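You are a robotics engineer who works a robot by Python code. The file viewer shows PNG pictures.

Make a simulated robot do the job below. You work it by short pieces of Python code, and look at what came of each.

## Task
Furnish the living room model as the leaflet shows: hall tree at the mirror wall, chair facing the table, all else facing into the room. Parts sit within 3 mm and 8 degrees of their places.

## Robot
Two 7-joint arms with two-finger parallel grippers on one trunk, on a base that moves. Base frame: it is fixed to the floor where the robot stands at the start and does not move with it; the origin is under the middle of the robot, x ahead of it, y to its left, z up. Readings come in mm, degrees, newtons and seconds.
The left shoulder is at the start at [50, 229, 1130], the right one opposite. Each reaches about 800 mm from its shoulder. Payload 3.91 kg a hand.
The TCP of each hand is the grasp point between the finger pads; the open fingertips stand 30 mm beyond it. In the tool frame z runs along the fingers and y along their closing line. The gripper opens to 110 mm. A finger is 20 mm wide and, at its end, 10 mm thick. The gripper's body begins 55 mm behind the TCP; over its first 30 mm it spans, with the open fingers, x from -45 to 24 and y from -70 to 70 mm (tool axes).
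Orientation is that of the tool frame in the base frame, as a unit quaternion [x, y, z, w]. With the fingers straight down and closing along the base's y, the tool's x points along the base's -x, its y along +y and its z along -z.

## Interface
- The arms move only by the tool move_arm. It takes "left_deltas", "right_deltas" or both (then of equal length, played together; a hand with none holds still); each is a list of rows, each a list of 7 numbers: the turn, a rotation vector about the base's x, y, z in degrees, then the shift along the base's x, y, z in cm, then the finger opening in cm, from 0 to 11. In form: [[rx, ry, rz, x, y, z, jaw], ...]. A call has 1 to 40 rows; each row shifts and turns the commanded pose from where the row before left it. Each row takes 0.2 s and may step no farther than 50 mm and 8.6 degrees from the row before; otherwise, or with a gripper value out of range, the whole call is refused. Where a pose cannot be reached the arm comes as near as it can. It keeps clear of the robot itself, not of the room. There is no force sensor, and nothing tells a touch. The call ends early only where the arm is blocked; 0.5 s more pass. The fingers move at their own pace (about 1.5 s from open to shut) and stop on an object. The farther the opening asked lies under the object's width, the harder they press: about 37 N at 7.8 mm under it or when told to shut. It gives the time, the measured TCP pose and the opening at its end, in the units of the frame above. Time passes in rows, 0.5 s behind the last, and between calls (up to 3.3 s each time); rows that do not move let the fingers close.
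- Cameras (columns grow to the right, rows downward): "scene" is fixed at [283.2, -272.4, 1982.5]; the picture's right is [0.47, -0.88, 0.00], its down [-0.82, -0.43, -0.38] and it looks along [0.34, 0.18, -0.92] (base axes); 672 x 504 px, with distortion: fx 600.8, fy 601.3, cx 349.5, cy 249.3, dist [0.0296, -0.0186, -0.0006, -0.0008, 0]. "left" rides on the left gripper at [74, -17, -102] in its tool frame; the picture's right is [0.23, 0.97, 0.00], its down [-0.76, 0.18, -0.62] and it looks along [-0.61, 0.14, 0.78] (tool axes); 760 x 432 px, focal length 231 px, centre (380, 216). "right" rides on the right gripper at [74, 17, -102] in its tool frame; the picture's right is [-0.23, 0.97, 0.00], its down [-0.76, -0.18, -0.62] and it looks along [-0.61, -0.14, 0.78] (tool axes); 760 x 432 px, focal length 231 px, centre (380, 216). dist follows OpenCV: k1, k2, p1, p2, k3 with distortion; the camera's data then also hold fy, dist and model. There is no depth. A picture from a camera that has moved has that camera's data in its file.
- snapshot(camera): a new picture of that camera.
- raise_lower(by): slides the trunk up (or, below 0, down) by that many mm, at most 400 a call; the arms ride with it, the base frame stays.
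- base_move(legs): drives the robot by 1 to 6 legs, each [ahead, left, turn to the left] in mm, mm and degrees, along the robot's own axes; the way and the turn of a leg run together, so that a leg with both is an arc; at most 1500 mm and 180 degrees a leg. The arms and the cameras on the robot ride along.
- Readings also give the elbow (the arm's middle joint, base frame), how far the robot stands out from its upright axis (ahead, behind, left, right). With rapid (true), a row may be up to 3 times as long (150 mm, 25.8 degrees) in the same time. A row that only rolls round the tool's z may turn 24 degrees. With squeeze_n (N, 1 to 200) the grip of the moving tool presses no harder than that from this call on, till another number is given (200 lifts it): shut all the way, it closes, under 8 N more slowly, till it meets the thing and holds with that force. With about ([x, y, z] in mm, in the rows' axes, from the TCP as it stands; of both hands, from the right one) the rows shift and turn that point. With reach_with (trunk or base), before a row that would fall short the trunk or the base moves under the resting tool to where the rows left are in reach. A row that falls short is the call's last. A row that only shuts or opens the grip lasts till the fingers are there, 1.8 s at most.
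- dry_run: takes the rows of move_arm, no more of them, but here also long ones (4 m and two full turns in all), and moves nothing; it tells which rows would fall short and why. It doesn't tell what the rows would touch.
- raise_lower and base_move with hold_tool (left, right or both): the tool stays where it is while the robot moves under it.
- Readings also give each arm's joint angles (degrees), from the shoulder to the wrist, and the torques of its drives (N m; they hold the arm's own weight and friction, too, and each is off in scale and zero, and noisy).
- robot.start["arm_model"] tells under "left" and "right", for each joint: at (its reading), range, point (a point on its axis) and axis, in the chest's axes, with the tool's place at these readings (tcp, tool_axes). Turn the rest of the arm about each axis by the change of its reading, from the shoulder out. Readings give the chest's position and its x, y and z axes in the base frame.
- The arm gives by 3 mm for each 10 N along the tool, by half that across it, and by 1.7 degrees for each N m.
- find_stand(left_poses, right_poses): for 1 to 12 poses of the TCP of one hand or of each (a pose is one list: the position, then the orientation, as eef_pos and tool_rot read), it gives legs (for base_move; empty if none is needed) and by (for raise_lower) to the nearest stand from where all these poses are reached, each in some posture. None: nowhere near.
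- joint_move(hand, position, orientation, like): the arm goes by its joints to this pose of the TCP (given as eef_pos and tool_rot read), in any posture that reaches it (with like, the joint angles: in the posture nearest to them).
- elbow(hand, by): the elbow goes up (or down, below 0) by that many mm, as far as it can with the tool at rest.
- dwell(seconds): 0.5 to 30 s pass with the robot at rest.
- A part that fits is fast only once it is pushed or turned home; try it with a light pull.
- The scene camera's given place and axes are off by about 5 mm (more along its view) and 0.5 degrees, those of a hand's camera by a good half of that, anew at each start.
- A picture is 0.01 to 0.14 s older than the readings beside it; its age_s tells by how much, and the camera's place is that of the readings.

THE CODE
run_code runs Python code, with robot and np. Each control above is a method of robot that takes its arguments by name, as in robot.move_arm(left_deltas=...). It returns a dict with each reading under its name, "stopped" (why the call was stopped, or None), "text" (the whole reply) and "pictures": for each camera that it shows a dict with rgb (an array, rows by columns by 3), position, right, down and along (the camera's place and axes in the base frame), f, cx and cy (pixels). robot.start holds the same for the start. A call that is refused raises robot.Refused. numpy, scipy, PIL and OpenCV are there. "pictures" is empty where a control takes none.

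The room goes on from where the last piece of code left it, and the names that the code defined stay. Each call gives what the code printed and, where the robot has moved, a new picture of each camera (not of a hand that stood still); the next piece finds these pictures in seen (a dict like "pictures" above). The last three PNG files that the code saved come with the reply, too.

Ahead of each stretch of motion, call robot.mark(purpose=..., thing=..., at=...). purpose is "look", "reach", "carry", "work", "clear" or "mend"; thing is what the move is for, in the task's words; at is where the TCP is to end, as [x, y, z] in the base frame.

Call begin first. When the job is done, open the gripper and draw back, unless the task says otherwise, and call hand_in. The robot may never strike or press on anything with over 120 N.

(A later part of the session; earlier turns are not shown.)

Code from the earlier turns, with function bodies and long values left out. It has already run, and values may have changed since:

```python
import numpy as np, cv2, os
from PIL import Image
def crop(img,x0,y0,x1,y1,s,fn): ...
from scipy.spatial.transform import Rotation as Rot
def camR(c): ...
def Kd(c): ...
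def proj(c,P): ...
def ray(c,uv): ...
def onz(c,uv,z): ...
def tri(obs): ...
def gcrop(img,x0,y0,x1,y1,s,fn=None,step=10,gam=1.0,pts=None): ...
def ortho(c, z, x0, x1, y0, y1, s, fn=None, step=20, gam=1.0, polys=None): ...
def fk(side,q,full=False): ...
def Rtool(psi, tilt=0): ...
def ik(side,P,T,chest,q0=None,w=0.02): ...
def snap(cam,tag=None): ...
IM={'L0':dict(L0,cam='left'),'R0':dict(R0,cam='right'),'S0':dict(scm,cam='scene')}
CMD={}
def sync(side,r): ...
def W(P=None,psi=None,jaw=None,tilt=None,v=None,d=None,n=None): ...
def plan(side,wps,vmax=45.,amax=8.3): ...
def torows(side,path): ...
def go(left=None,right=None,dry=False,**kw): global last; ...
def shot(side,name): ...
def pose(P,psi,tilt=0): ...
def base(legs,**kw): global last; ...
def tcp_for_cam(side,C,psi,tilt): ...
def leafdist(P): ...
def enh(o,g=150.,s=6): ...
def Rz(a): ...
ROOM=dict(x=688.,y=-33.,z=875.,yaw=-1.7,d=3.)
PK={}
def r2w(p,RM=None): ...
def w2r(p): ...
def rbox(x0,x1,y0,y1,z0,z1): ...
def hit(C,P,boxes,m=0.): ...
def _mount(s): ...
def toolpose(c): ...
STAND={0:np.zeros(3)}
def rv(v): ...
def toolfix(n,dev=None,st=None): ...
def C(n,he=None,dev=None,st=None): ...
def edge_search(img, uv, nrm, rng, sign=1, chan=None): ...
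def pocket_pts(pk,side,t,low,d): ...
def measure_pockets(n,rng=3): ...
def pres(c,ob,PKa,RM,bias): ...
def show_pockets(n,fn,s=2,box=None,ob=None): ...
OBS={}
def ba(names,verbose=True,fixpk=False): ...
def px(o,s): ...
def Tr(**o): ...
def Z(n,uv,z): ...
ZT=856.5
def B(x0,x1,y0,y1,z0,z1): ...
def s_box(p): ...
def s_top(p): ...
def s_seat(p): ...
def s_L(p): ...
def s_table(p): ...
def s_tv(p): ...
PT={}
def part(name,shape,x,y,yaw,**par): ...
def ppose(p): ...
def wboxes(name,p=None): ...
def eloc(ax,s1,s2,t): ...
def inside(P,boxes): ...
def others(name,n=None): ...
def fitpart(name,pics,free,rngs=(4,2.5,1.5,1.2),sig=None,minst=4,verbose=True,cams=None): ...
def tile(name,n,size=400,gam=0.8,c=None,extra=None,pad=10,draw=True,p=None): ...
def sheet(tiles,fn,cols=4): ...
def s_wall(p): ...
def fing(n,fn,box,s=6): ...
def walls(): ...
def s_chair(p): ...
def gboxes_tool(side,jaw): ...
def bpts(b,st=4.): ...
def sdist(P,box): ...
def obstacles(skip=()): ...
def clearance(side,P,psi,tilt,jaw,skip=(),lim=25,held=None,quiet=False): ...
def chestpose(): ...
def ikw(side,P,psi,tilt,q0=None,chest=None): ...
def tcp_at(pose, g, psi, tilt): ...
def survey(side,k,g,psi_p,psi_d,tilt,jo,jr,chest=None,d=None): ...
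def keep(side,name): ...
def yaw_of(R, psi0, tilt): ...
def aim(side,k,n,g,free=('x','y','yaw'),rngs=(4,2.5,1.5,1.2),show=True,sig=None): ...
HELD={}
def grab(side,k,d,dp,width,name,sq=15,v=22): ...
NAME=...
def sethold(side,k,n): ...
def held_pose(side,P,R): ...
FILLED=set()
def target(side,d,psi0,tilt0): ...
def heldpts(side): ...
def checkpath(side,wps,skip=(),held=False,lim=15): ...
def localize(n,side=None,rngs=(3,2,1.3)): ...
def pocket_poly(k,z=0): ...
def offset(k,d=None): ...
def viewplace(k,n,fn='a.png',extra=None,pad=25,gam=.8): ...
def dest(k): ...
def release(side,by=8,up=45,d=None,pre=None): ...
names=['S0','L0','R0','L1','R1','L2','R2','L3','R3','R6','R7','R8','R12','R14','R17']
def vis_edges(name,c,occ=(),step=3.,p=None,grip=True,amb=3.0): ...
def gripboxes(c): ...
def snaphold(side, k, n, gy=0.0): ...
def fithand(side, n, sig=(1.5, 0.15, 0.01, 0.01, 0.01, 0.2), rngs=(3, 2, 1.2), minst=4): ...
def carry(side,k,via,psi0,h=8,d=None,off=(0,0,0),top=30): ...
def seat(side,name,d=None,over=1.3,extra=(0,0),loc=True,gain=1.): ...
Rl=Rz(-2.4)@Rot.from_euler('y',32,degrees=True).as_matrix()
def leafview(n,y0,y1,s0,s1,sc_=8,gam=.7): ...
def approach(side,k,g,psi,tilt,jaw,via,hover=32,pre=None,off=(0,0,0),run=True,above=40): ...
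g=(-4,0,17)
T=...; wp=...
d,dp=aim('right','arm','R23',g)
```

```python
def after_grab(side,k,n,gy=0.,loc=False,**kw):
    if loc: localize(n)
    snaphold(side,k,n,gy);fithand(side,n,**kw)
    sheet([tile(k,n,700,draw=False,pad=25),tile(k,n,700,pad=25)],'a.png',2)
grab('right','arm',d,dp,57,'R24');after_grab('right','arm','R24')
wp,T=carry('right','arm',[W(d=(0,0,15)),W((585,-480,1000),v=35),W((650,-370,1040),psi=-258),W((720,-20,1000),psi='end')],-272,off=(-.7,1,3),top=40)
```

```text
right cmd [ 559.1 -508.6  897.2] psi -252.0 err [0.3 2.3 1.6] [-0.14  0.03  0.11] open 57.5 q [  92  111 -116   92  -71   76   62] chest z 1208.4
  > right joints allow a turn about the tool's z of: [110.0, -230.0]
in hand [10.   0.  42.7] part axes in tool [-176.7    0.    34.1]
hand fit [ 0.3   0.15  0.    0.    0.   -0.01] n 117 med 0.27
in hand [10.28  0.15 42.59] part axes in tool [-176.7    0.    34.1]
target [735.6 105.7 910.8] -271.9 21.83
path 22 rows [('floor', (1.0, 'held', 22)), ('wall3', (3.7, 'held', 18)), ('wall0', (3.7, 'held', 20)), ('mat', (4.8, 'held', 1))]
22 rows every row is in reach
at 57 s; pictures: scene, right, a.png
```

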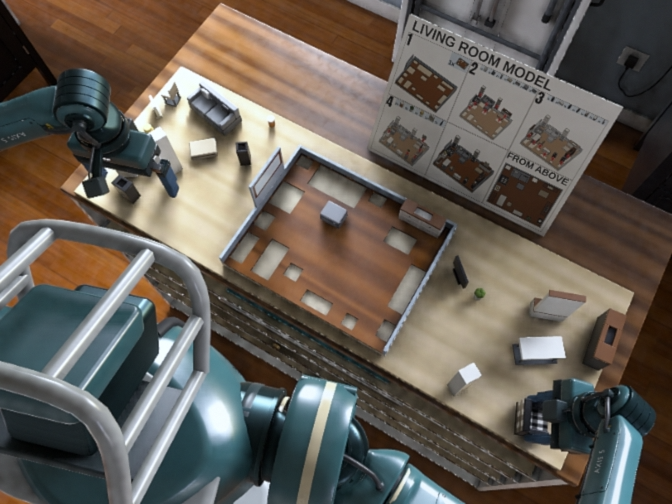

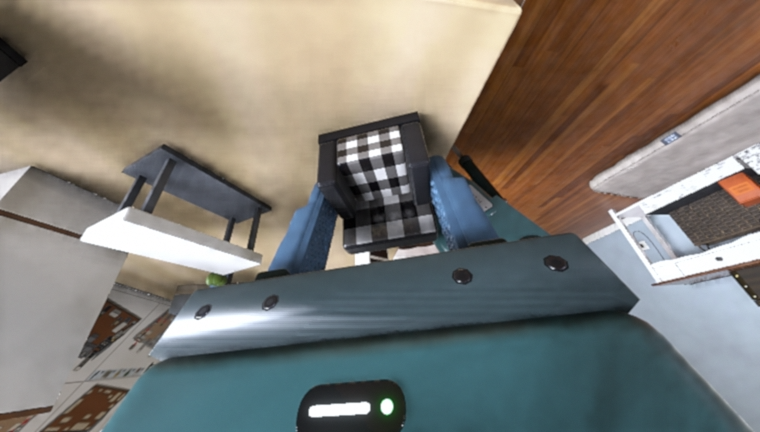

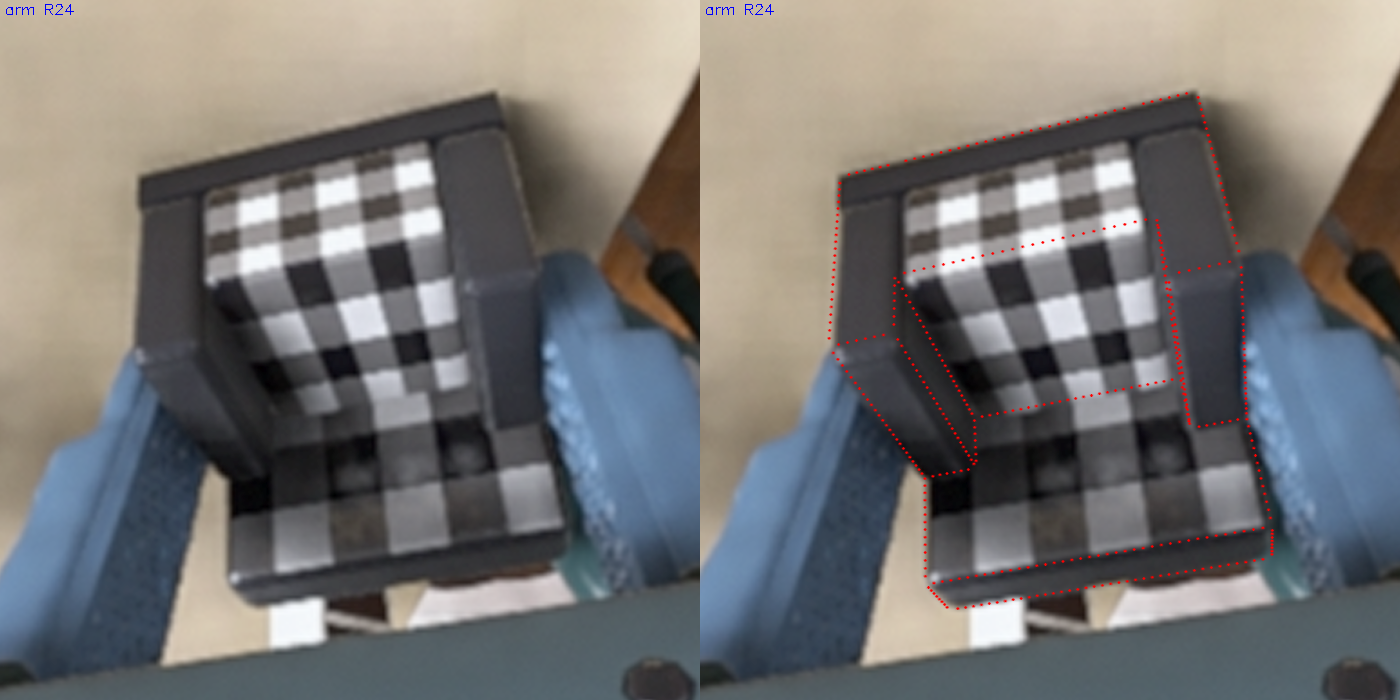

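```python
def carry(side,k,via,psi0,h=8,d=None,off=(0,0,0),top=30,away=(0,0)):
    d=d or dest(k);T,psi,tilt=target(side,d,psi0,CMD[side]['tilt']);T=T-np.array(off)
    assert abs(psi-psi0)<8,('psi',psi)
    wp=[];a=np.array([away[0],away[1],0.])
    for w in via:
        w=dict(w)
        if w['psi']=='end': w['psi']=psi
        wp.append(w)
    wp+=[W(T+a+[0,0,h+top],psi=psi,tilt=tilt),W(T+a*.15+[0,0,h+7],v=25),W(T+[0,0,h+1]),W(T+[0,0,h])]
    print('target',T.round(1),round(psi,1),round(tilt,2));w=checkpath(side,wp,skip=[k],held=True);go(**{side:wp},dry=True)
    return wp,T
wp,T=carry('right','arm',[W(d=(0,0,15)),W((585,-480,1000),v=35),W((650,-370,1040),psi=-258),W((720,-20,1000),psi='end')],-272,off=(-.7,1,3),top=35,away=(0,-15))
robot.mark(purpose='carry',thing='armchair',at=[float(x) for x in T])
go(right=wp);keep('right','R25');localize('R25','right');offset('arm');viewplace('arm','R25')
```

```text
target [735.6 105.7 910.8] -271.9 21.83
path 22 rows [('floor', (1.0, 'held', 22)), ('wall0', (3.7, 'held', 21)), ('wall3', (3.7, 'held', 21)), ('mat', (4.8, 'held', 1))]
22 rows every row is in reach
right cmd [735.6 105.7 918.8] psi -271.9 err [0.3 1.7 0.3] [-0.13  0.08 -0.2 ] open 57.7 q [ 82  20 -99  78 -88  56 163] chest z 1208.7
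  > right joints allow a turn about the tool's z of: [10.0, -330.0]
loc R25 137 dev [-0.1   0.68  1.32 -0.04 -0.05 -0.13] med 0.14 tool-cmd [-0.08  2.89  1.38]
arm off [0.64 1.71 6.36] yaw -0.33 tilt 0.07 -0.23
at 62 s; pictures: scene, right, a.png
```

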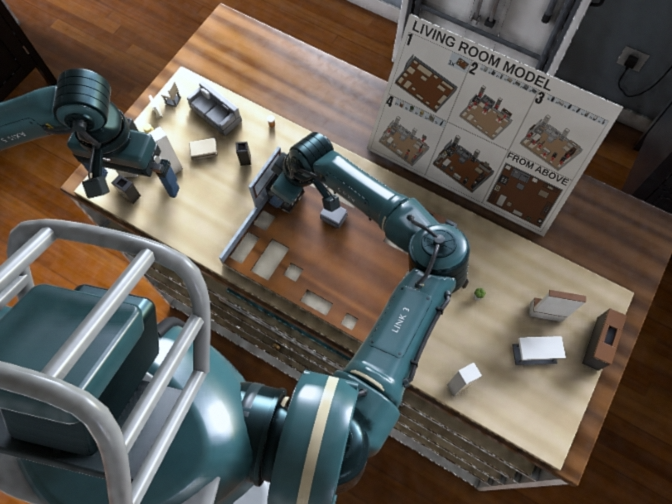

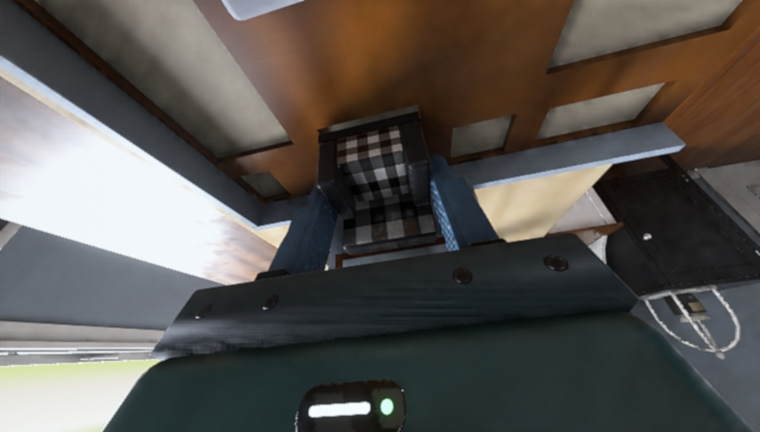

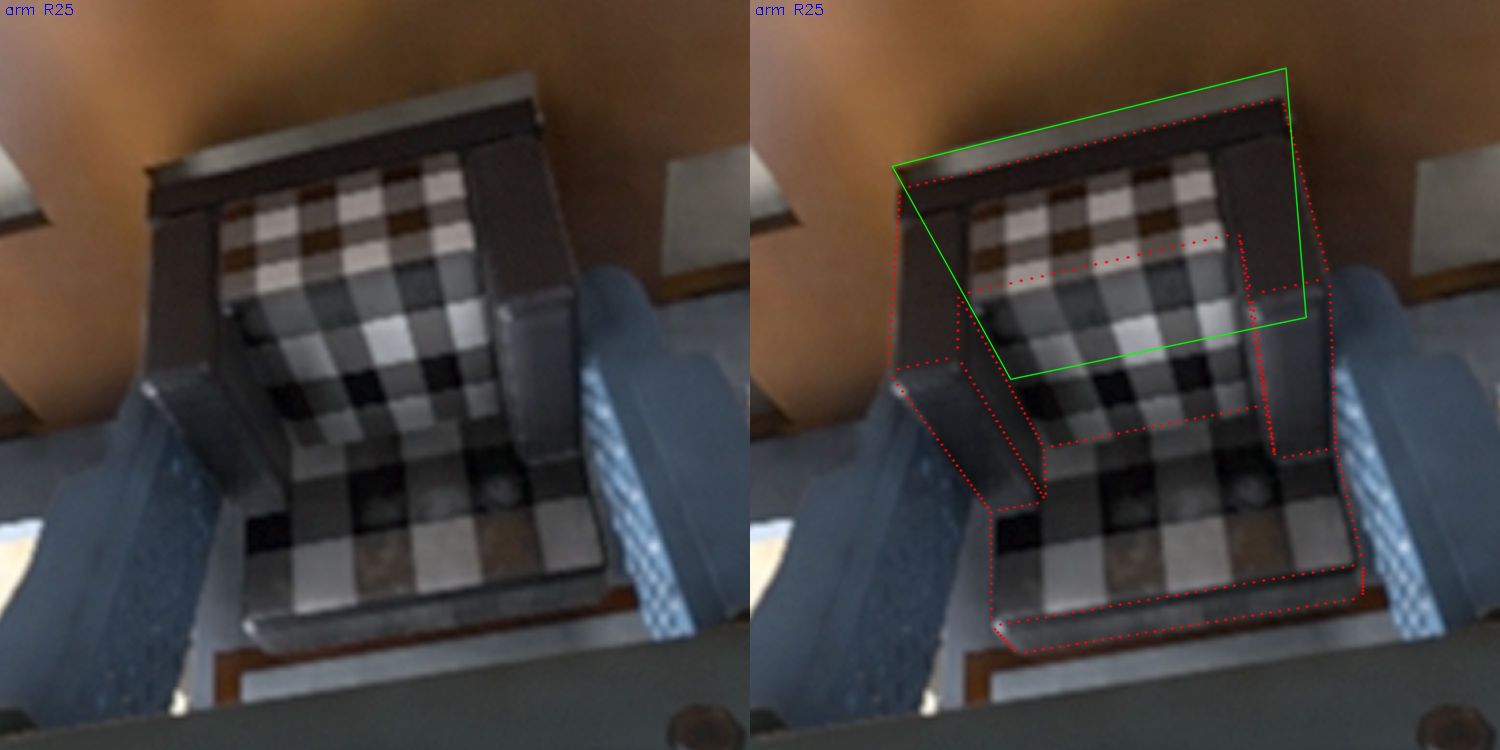

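```python
seat('right','R26');viewplace('arm','R26')
```

```text
right cmd [735.  104.  911.1] psi -271.6 err [0.7 2.  3.8] [-0.07  0.08 -0.12] open 57.7 q [ 82  20 -99  77 -88  56 162] chest z 1208.7
  > right joints allow a turn about the tool's z of: [10.0, -330.0]
loc R26 123 dev [-0.25  0.49 -0.19 -0.08 -0.04 -0.12] med 0.13 tool-cmd [0.39 2.89 3.09]
arm off [0.48 0.03 0.42] yaw 0.14 tilt 0.07 -0.19
at 63 s; pictures: scene, right, a.png
```

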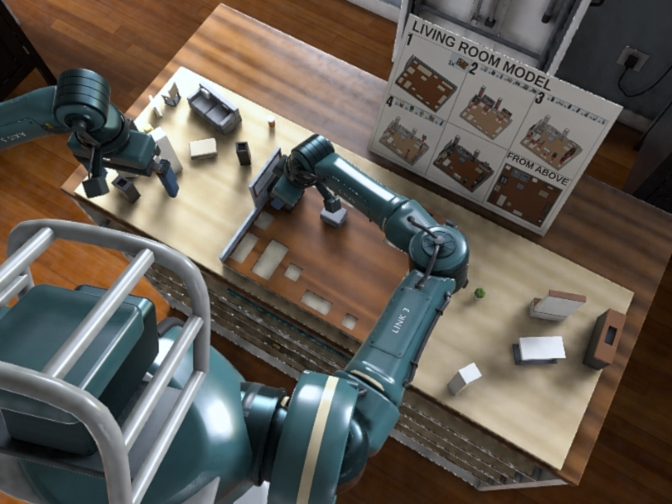

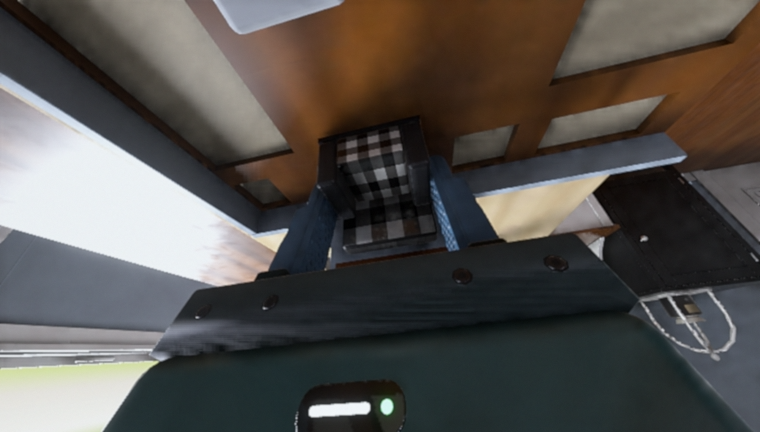

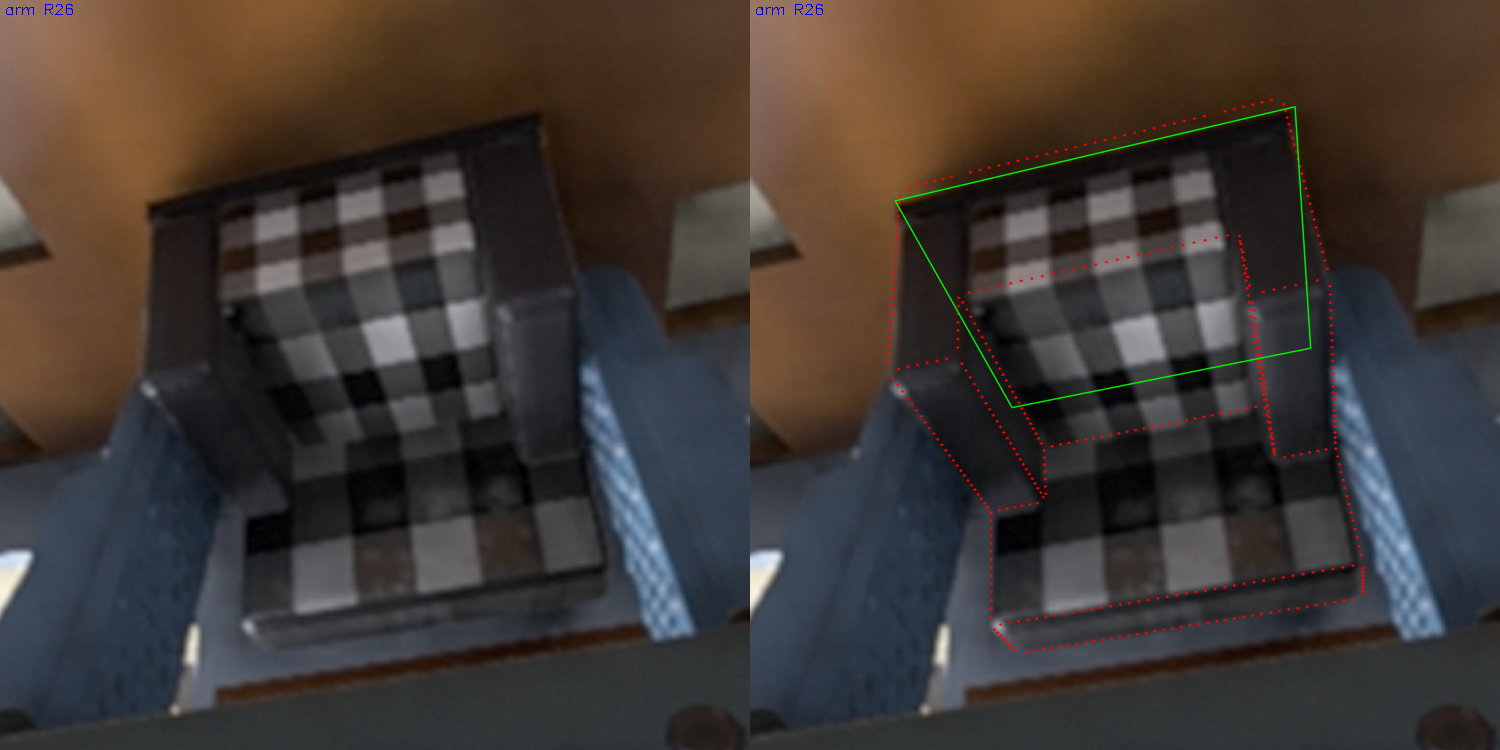

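```python
g=(0,0,75)
PT['arm']['p'].update(dest('arm'))
w_=release('right',up=45);w_=[w_[0],W(d=(0,-3,10)),W(d=(0,-25,45),v=28)]
checkpath('right',w_);go(right=w_)
keep('right','R27');localize('R27');viewplace('arm','R27','b.png')
wp,T=approach('right','bookR',g,-122.9,0,46,[W((690,-40,1020),tilt=14,psi=-235),W((570,-320,1060),tilt=2,psi=-135,jaw=46)],hover=62,off=(-.8,1.5,2.5),above=25)
robot.mark(purpose='reach',thing='bookcase',at=[float(x) for x in T])
go(right=wp);keep('right','R28');localize('R28')
d,dp=aim('right','bookR','R28',g)
```

```text
path 4 rows [('arm', (-1.5, 'tip+', 1)), ('floor', (5.1, 'tip+', 1))]
right cmd [735.   76.  966.1] psi -271.6 err [-1.8  3.3  0.9] [-0.07  0.08 -0.12] open 65.5 q [ 87  27 -98  85 -86  59 164] chest z 1209.5
  > right joints allow a turn about the tool's z of: [10.0, -330.0]
loc R27 145 dev [ 0.49 -0.07  0.1  -0.02 -0.03 -0.08] med 0.11 tool-cmd [-1.43  3.54  1.02]
grasp at [ 552.3 -360.9  959. ]
   clear []
path 22 rows [('bookR', (8.2, 'tip-', 22))]
22 rows every row is in reach
right cmd [ 552.3 -360.9 1021. ] psi -122.9 err [-0.2  2.4  2.4] [ 0.21 -0.15 -0.03] open 46.1 q [101 111 -97 136 -91  94 -17] chest z 1209.6
  > right joints allow a turn about the tool's z of: [180.0, -150.0]
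loc R28 0 dev [0. 0. 0. 0. 0. 0.] med -1.00 tool-cmd [-0.07  2.52  2.98]
bookR x=551.2(0.08) y=-359.5(0.09) yaw=-124.1(0.29) n 183 med 0.11
tool [ 552.3 -358.3 1024. ] -122.91 -> shift [ -1.   -1.1 -62.5] dpsi -1.15  tool-cmd [-0.1  2.5  3. ]
at 69 s; pictures: scene, right, b.png, a.png
```

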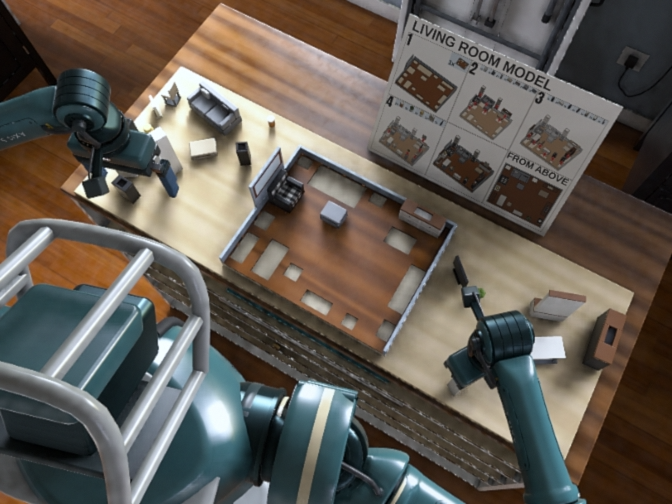

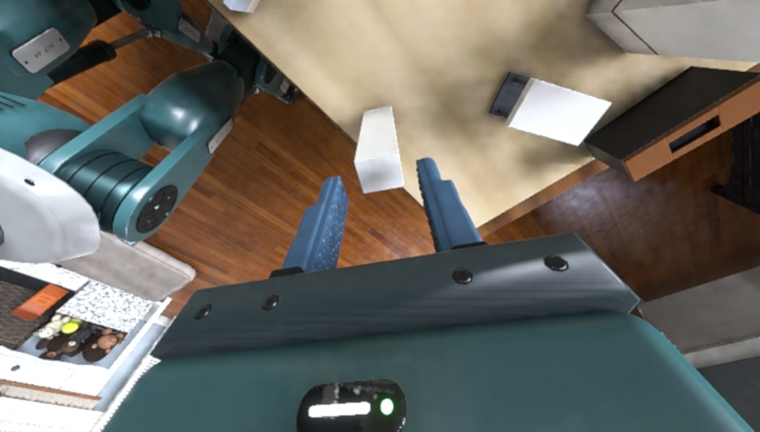

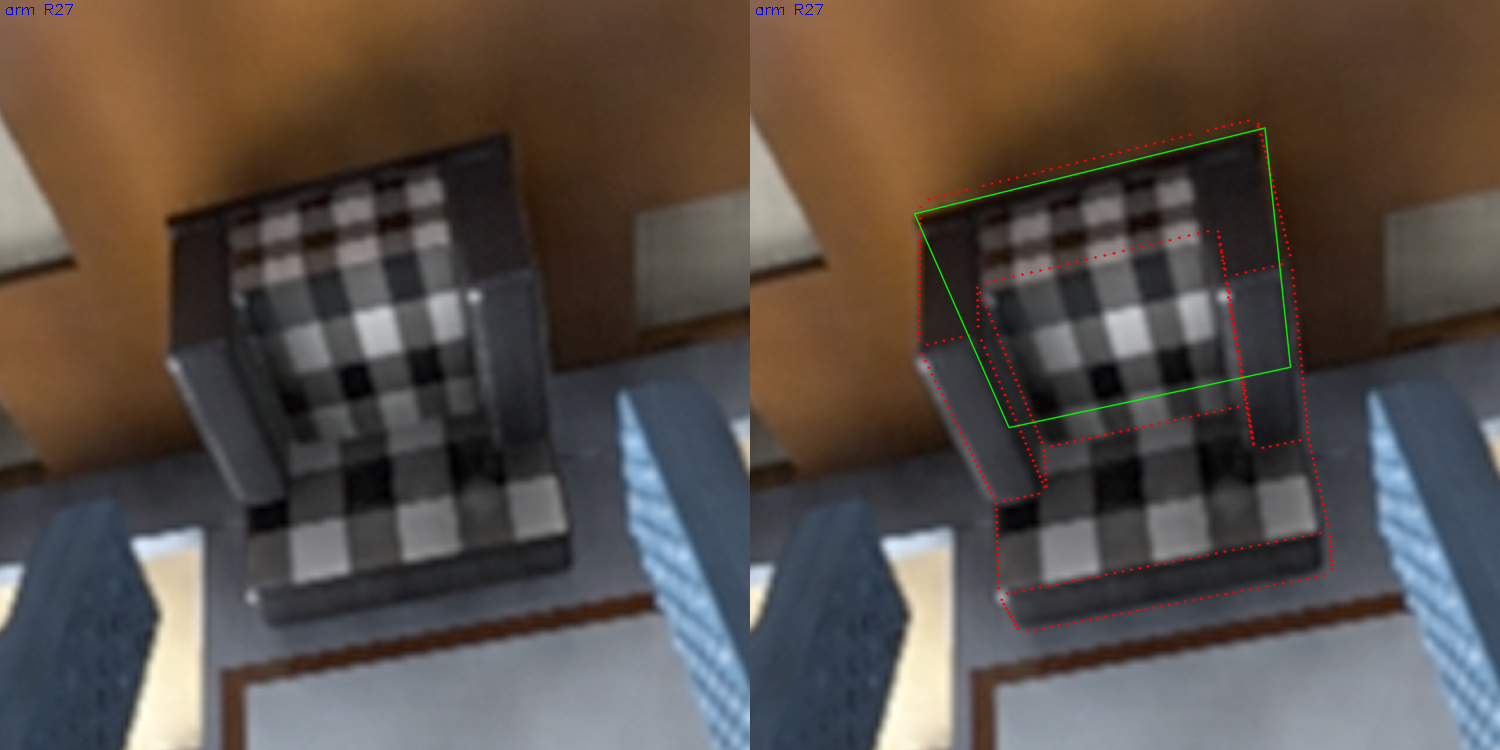

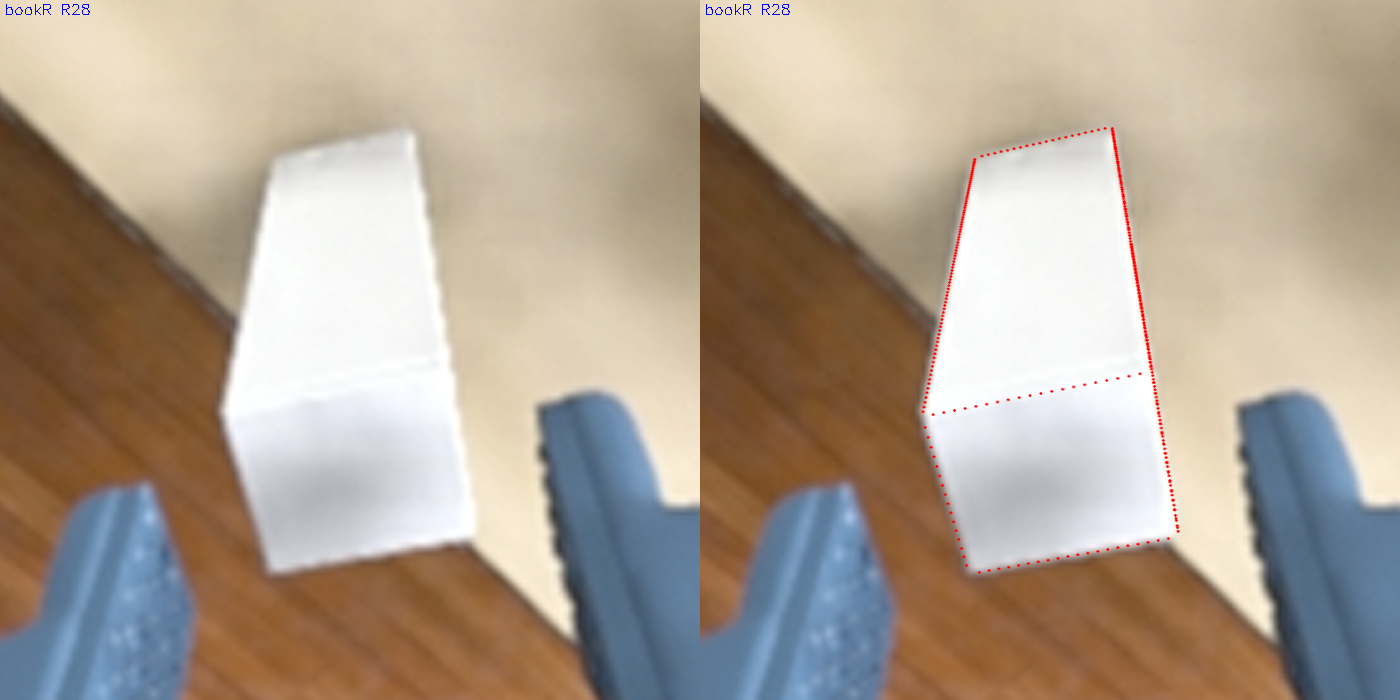

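```python
grab('right','bookR',d,dp*.8,30,'R29');after_grab('right','bookR','R29',gy=(0,0,90),sig=(1.5,.15,.01,.15,.15,.2))
wp,T=carry('right','bookR',[W(d=(0,0,15)),W((575,-335,1040),v=35),W((790,-80,1045),psi='end')],-182,off=(-.6,1.8,2),top=35,away=(-10,0))
```

```text
right cmd [ 551.3 -362.   958.5] psi -123.8 err [0.4 2.7 2.6] [ 0.05 -0.1   0.12] open 29.7 q [  97  111 -109  135 -101   82  -16] chest z 1212.2
  > right joints allow a turn about the tool's z of: [190.0, -150.0]
in hand [ -0.35   0.   104.38] part axes in tool [  0.  179.9  -0. ]
hand fit [ 0.22  0.21 -0.   -0.07 -0.09 -0.05] n 122 med 0.12
in hand [ -0.27   0.33 104.38] part axes in tool [ -0.1 179.8  -0.1]
target [818.7 -57.  972.8] -181.9 -0.21
path 17 rows [('floor', (2.0, 'held', 17)), ('wall2', (2.5, 'held', 16)), ('mat', (5.1, 'held', 1))]
17 rows every row is in reach
at 72 s; pictures: scene, right, a.png
```

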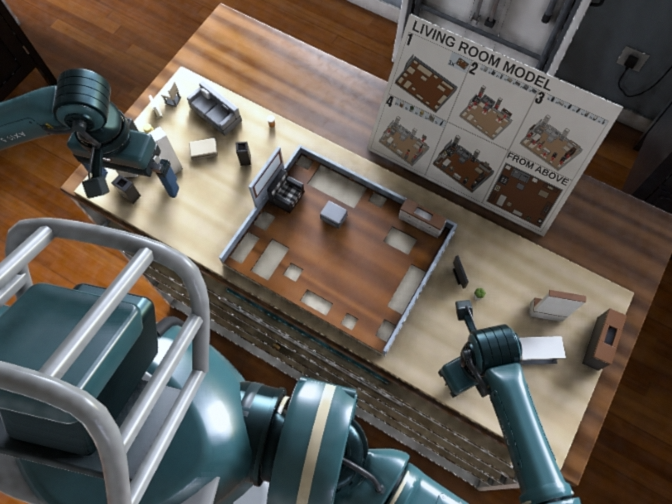

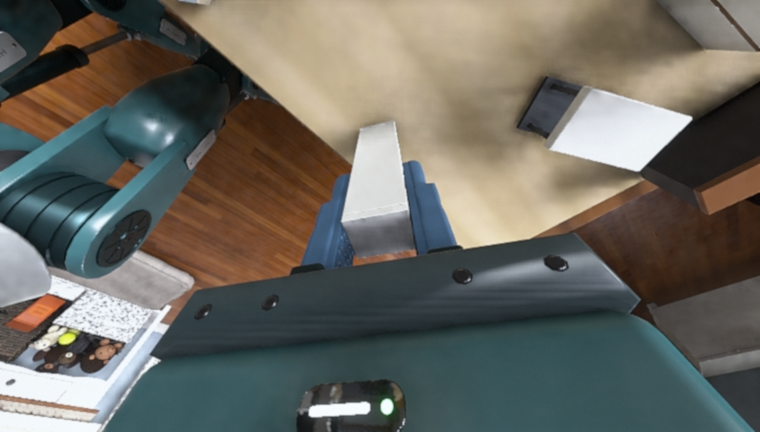

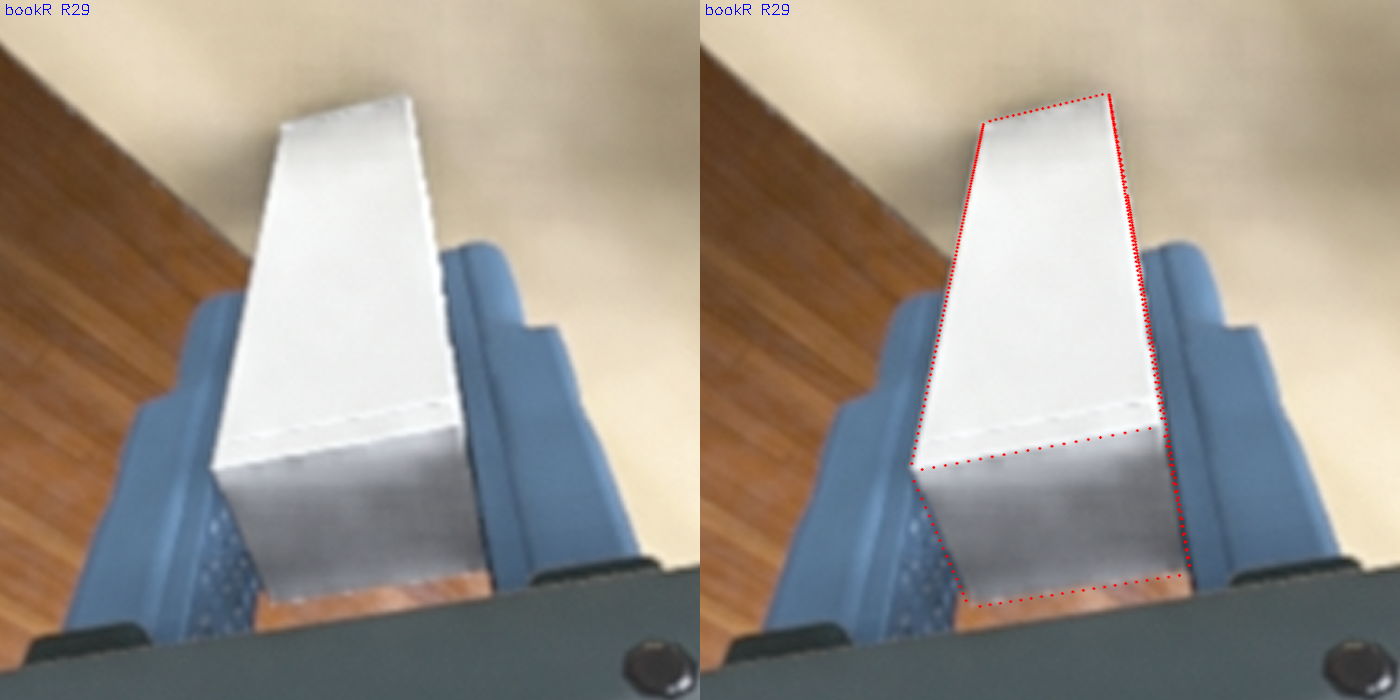

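```python
localize('R22');names+=['R18','R20','R22','R25','R27'];ba(names)
print({k:PK[k].round(1) for k in ('bookR','bookL','sofa')})
for k in FILLED: PT[k]['p'].update(dest(k))
wp,T=carry('right','bookR',[W(d=(0,0,15)),W((575,-335,1040),v=35),W((790,-80,1045),psi='end')],-182,off=(-.4,1.8,2),top=35,away=(-10,0))
robot.mark(purpose='carry',thing='bookcase',at=[float(x) for x in T])
go(right=wp);keep('right','R30');localize('R30','right');offset('bookR');viewplace('bookR','R30')
```

```text
loc R22 103 dev [ 0.27  0.12 -1.37 -0.   -0.03 -0.03] med 0.15 tool-cmd [-0.96  0.98  1.8 ]
{'x': np.float64(692.65), 'y': np.float64(-33.68), 'z': np.float64(873.18), 'yaw': np.float64(-1.88), 'd': np.float64(4.41)} {'left': np.float64(-0.05), 'right': np.float64(-0.15), 'scene': np.float64(0.07)}
left [-0.83  1.43  1.34 -0.02 -0.01 -0.16] [0.78 0.71 1.24 0.07 0.08 0.09]
right [-2.09 -0.55  0.54 -0.14  0.21 -0.27] [0.27 0.24 1.17 0.03 0.04 0.06]
scene [ 3.51 -0.1  -0.85 -0.11 -0.1   0.19] [3.58 3.83 2.75 0.17 0.18 0.1 ]
{0: array([ 0.67, -0.03, -0.01]), 1: array([-0.26, -0.38,  0.05]), 2: array([-0.,  0., -0.])}
S0:0.13 L0:0.08 R0:0.14 L1:0.13 R1:0.13 L2:0.10 R2:0.11 L3:0.10 R3:0.12 R6:0.12 R6t:0.22 R7t:0.13 R8:0.12 R8t:0.27 R12:0.07 R14:0.08 R17:0.07 R18:0.11 R20:0.08 R22:0.09 R25:0.08 R27:0.09
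{'bookR': array([126. , -17.6,  25.8,  31.3]), 'bookL': array([126. , 158.6,  25.9,  31.1]), 'sofa': array([111.9,  71.1,  54.9, 112.9])}
target [818.3 -56.9 971.6] -181.8 -0.21
path 17 rows [('floor', (2.0, 'held', 17)), ('wall2', (2.7, 'held', 16)), ('mat', (5.1, 'held', 1))]
17 rows every row is in reach
right cmd [818.3 -56.9 979.6] psi -181.8 err [-0.7  3.7  3.1] [ 0.23 -0.26 -0.23] open 29.7 q [ 91  30 -99  70 -86  82  57] chest z 1207.4
  > right joints allow a turn about the tool's z of: [110.0, -220.0]
loc R30 86 dev [-0.53 -0.68 -0.04 -0.04  0.03  0.08] med 0.09 tool-cmd [-1.1   2.75  2.91]
bookR off [-0.35  1.31  8.91] yaw -0.11 tilt -0.13 0.19
at 76 s; pictures: scene, right, a.png
```

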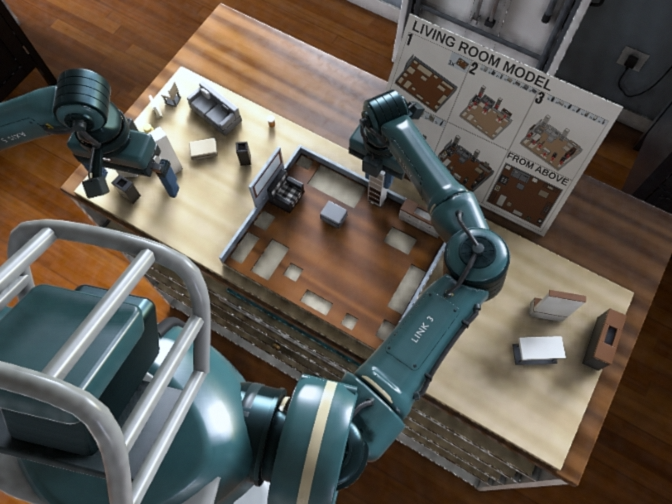

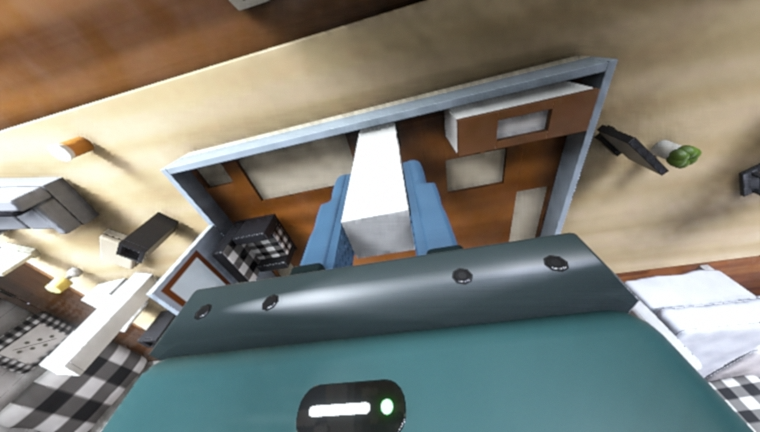

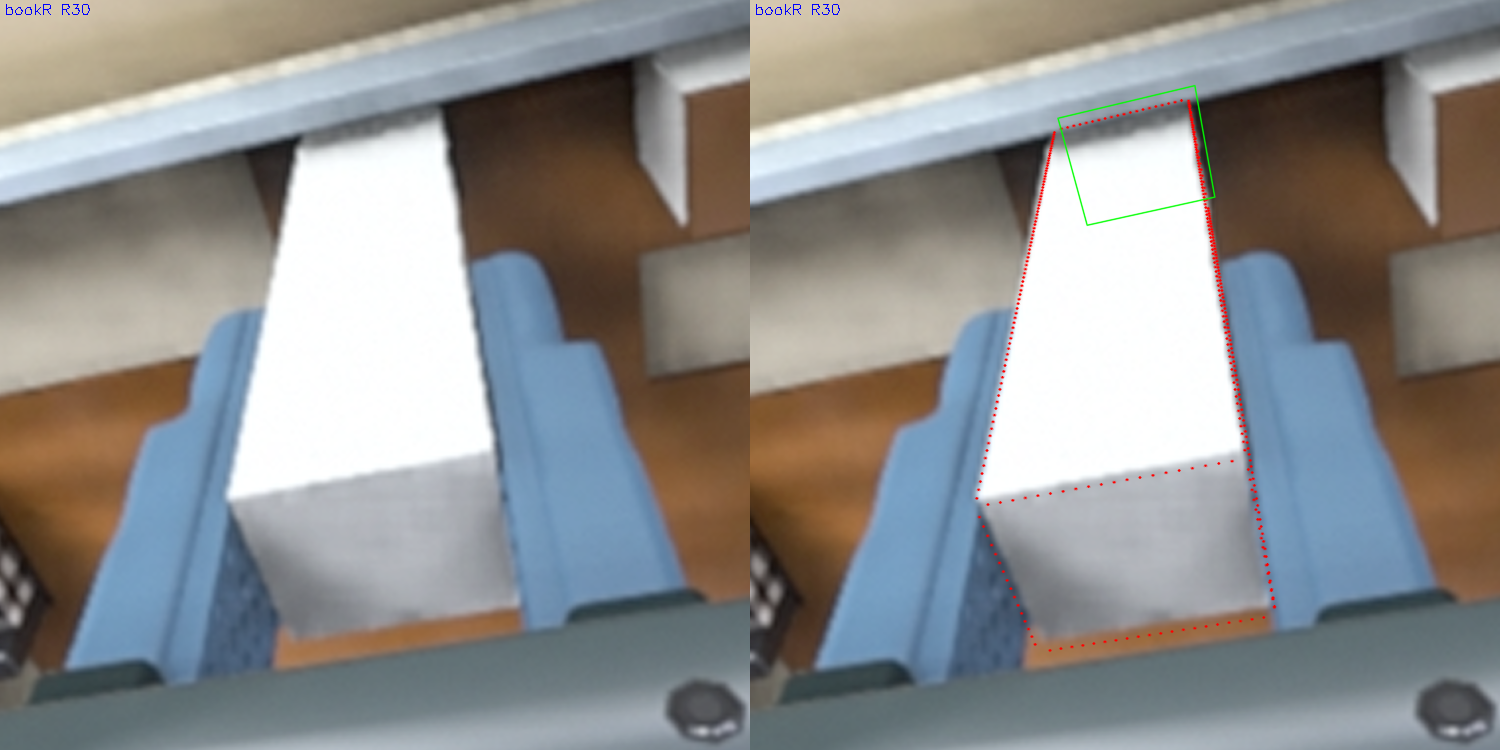

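```python
def setZT():
    global ZT
    old=ZT;ZT=ROOM['z']-17.9
    for k in PT:
        if k not in FILLED and abs(PT[k]['p']['z']-old)<.01: PT[k]['p']['z']=ZT
    for n in IM:
        for k,s in IM[n].get('state',{}).items():
            if abs(s['z']-old)<.01: s['z']=ZT
setZT()
PT['bookR']['p'].update(IM['R29']['state']['bookR']);PT['bookR']['p']['z']=ZT
ps0=CMD['right']['psi'];CMD['right']['psi']=-123.8
snaphold('right','bookR','R29',(0,0,90));fithand('right','R29',sig=(1.5,.15,.01,.15,.15,.2));CMD['right']['psi']=ps0
localize('R30','right');offset('bookR');viewplace('bookR','R30')
```

```text
in hand [ -0.35   0.   105.6 ] part axes in tool [  0.  179.9  -0. ]
hand fit [ 0.35  0.19 -0.   -0.05 -0.06 -0.05] n 123 med 0.12
in hand [ -0.09   0.28 105.6 ] part axes in tool [ -0.1 179.8  -0.1]
loc R30 86 dev [-0.53 -0.68 -0.04 -0.04  0.03  0.08] med 0.09 tool-cmd [-1.1   2.75  2.91]
bookR off [-0.16  1.35  7.69] yaw -0.10 tilt -0.15 0.22
at 76 s; pictures: a.png
```

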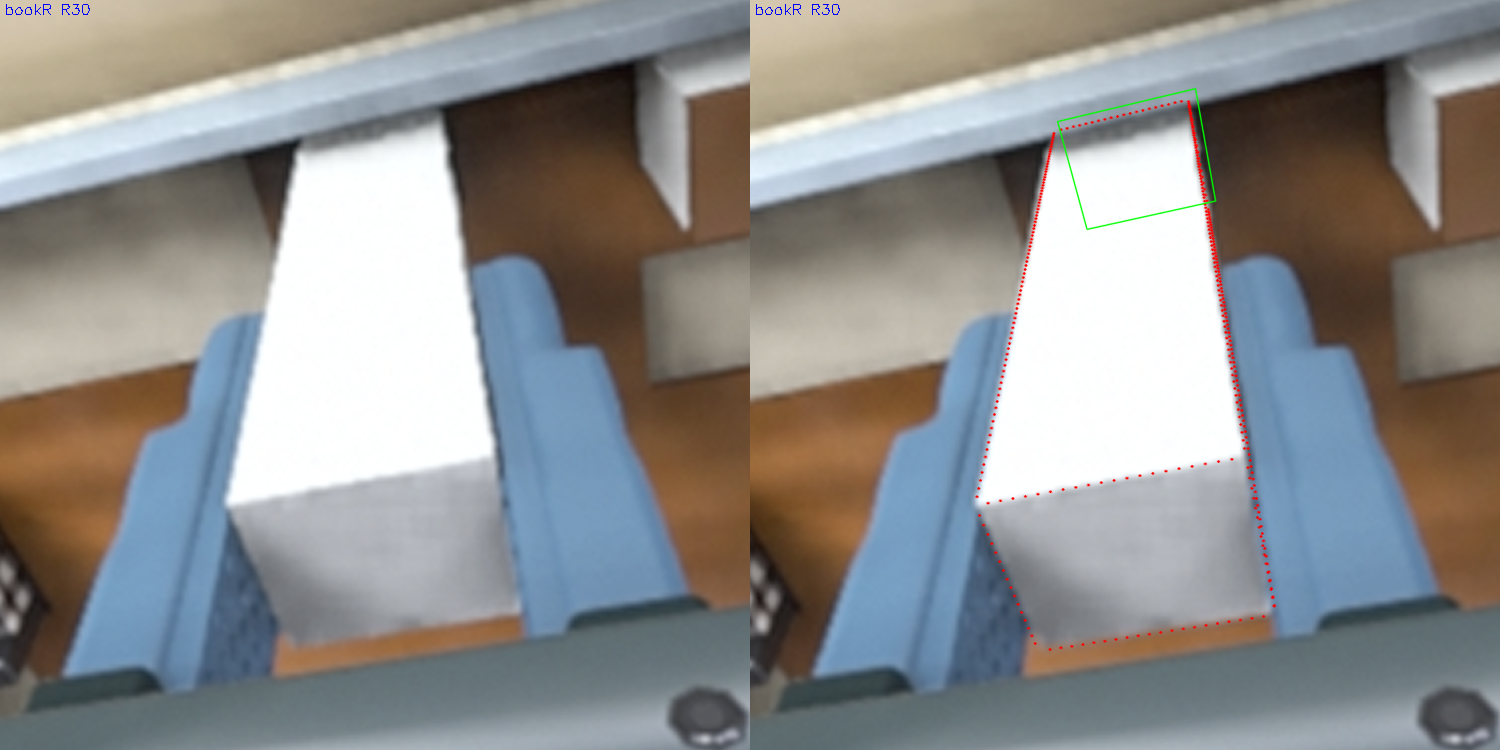

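```python
seat('right','R31');viewplace('bookR','R31')
```

```text
right cmd [818.5 -58.3 970.6] psi -181.8 err [0.  2.8 5.2] [ 0.23 -0.37 -0.23] open 29.7 q [ 90  30 -99  69 -87  81  56] chest z 1207.5
  > right joints allow a turn about the tool's z of: [110.0, -220.0]
loc R31 68 dev [-0.35 -0.37 -0.73 -0.03  0.01  0.04] med 0.07 tool-cmd [-0.49  2.05  4.31]
bookR off [ 0.82 -0.74  0.1 ] yaw -0.14 tilt -0.13 0.34
at 77 s; pictures: scene, right, a.png
```

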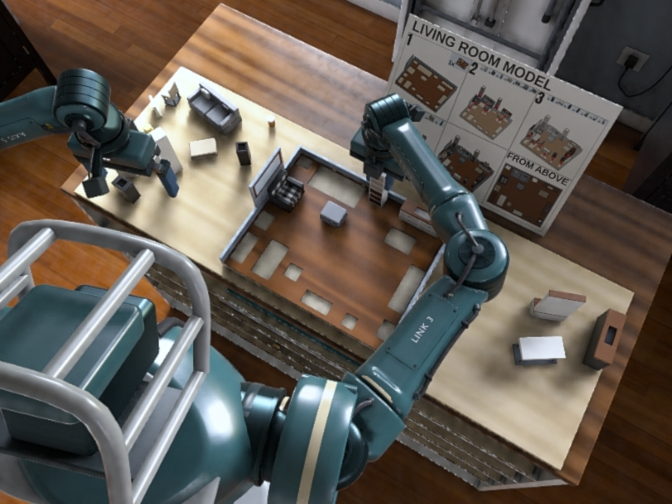

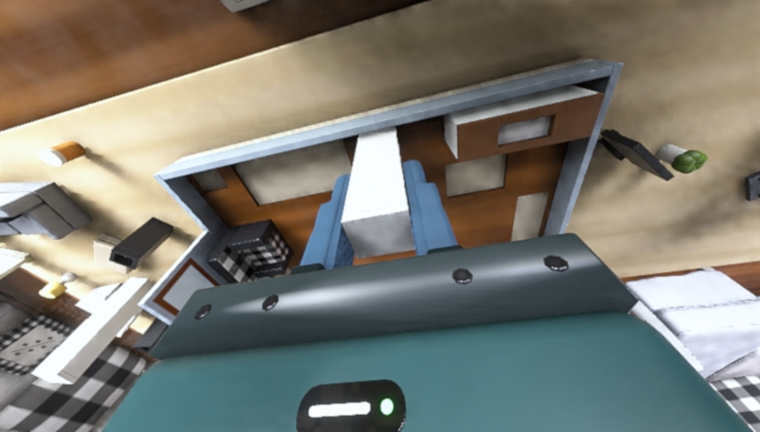

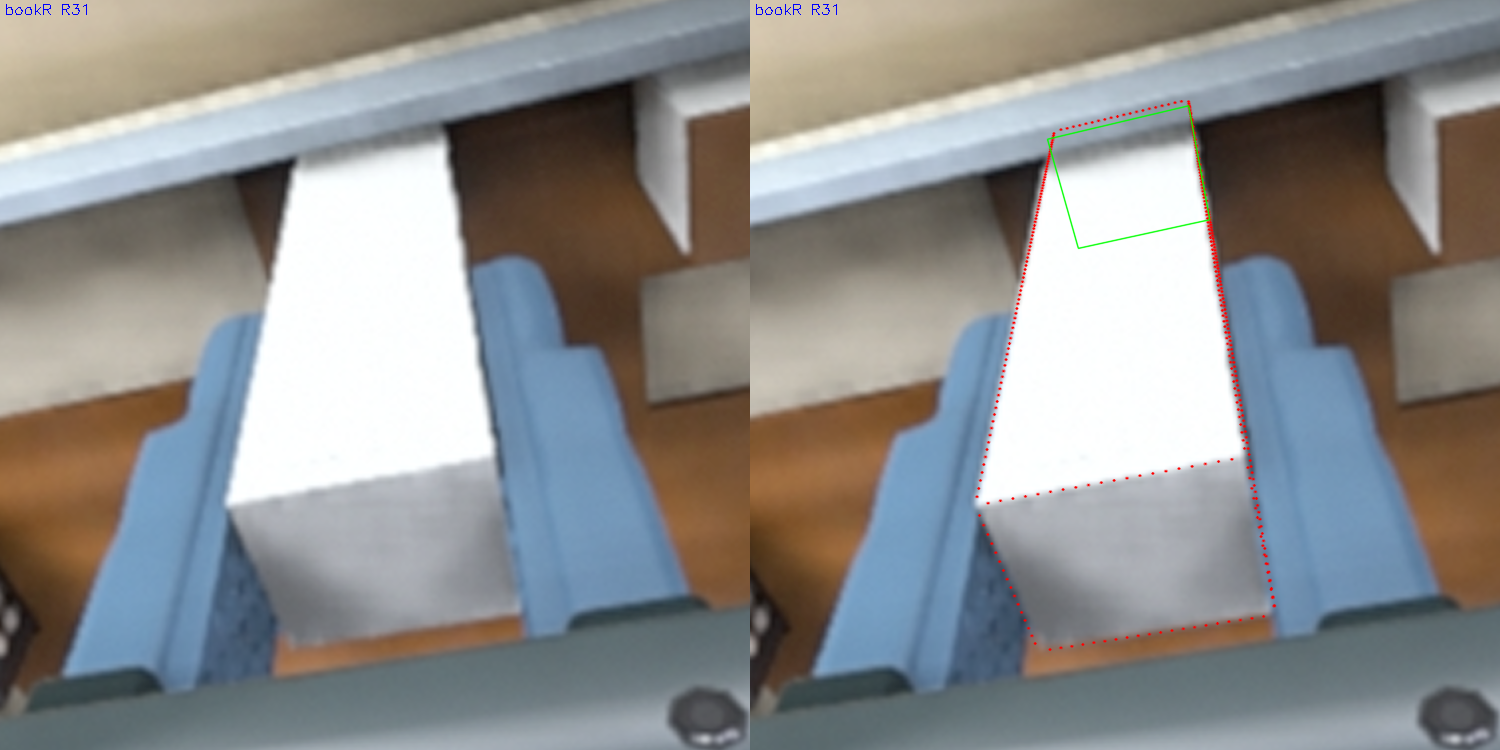

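```python
PT['bookR']['p'].update(dest('bookR'))
w_=release('right',by=10,up=85);go(right=w_)
keep('right','R32');localize('R32');viewplace('bookR','R32')
robot.mark(purpose='clear',thing='bookcase',at=[640,-340,1070])
wp=[W((800,-85,1075)),W((640,-340,1070),psi=-165,tilt=0,jaw=30)];checkpath('right',wp);go(right=wp)
keep('right','R33')
robot.mark(purpose='reach',thing='sofa',at=[626,47,1154])
r=base([[0,0,-30]]);CURST=3;STAND[3]=np.zeros(3)
keep('left','L4');keep('scene','S1');localize('L4');show_pockets('L4','b.png',2,(0,0,760,280),OBS['L4'])
```

```text
right cmd [ 818.5  -58.3 1055.6] psi -181.8 err [1.2 2.3 2. ] [ 0.34 -0.37 -0.23] open 39.8 q [ 98  30 -96  70 -84  90  56] chest z 1207.4
  > right joints allow a turn about the tool's z of: [120.0, -220.0]
loc R32 124 dev [-0.87 -1.26  0.08 -0.06  0.04  0.01] med 0.08 tool-cmd [-0.43  1.29  2.57]
path 8 rows []
right cmd [ 640. -340. 1070.] psi -165.0 err [-1.2  0.3  2. ] [ 0.17 -0.44 -0.05] open 30.0 q [104  93 -93 120 -85 100  28] chest z 1207.5
  > right joints allow a turn about the tool's z of: [140.0, -200.0]
clock: 83.2
left_eef_pos: [628.0, 45.5, 1155.2]
left_tool_rot: [0.135, 0.991, 0.0, 0.0]
left_opening: 110.0
left_joint angles: [93.5, 44.2, -67.2, 114.9, -76.3, 111.6, -106.1]
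left_joint torques: [11.54, 0.51, 6.39, -1.24, -0.02, 0.05, -0.03]
left_elbow: [603.9, 321.1, 1230.5]
right_eef_pos: [417.1, -510.1, 1072.1]
right_tool_rot: [0.991, -0.136, 0.001, 0.001]
right_opening: 30.0
right_joint angles: [103.9, 92.8, -92.7, 120.1, -85.1, 99.8, 27.9]
right_joint torques: [4.73, -2.72, 5.7, -0.74, -0.1, 0.09, 0.02]
right_elbow: [123.4, -555.6, 1208.4]
trunk travel left (down, up): [-428.0, 75.0]
robot x, y, heading: [212.8, -16.2, -15.5]
stands out: [426.0, 295.0, 500.0, 599.0]
chest position: [215.8, -18.6, 1207.5]
chest axes: [[0.9633, -0.2684, -0.0001], [0.2684, 0.9633, -0.0002], [0.0001, 0.0002, 1.0]]
loc L4 319 dev [ 0.47 -1.    0.46 -0.05  0.01  0.01] med 0.12 tool-cmd [ 0.53 -1.63  0.29]
at 83 s; pictures: scene, right, left, a.png, b.png
```

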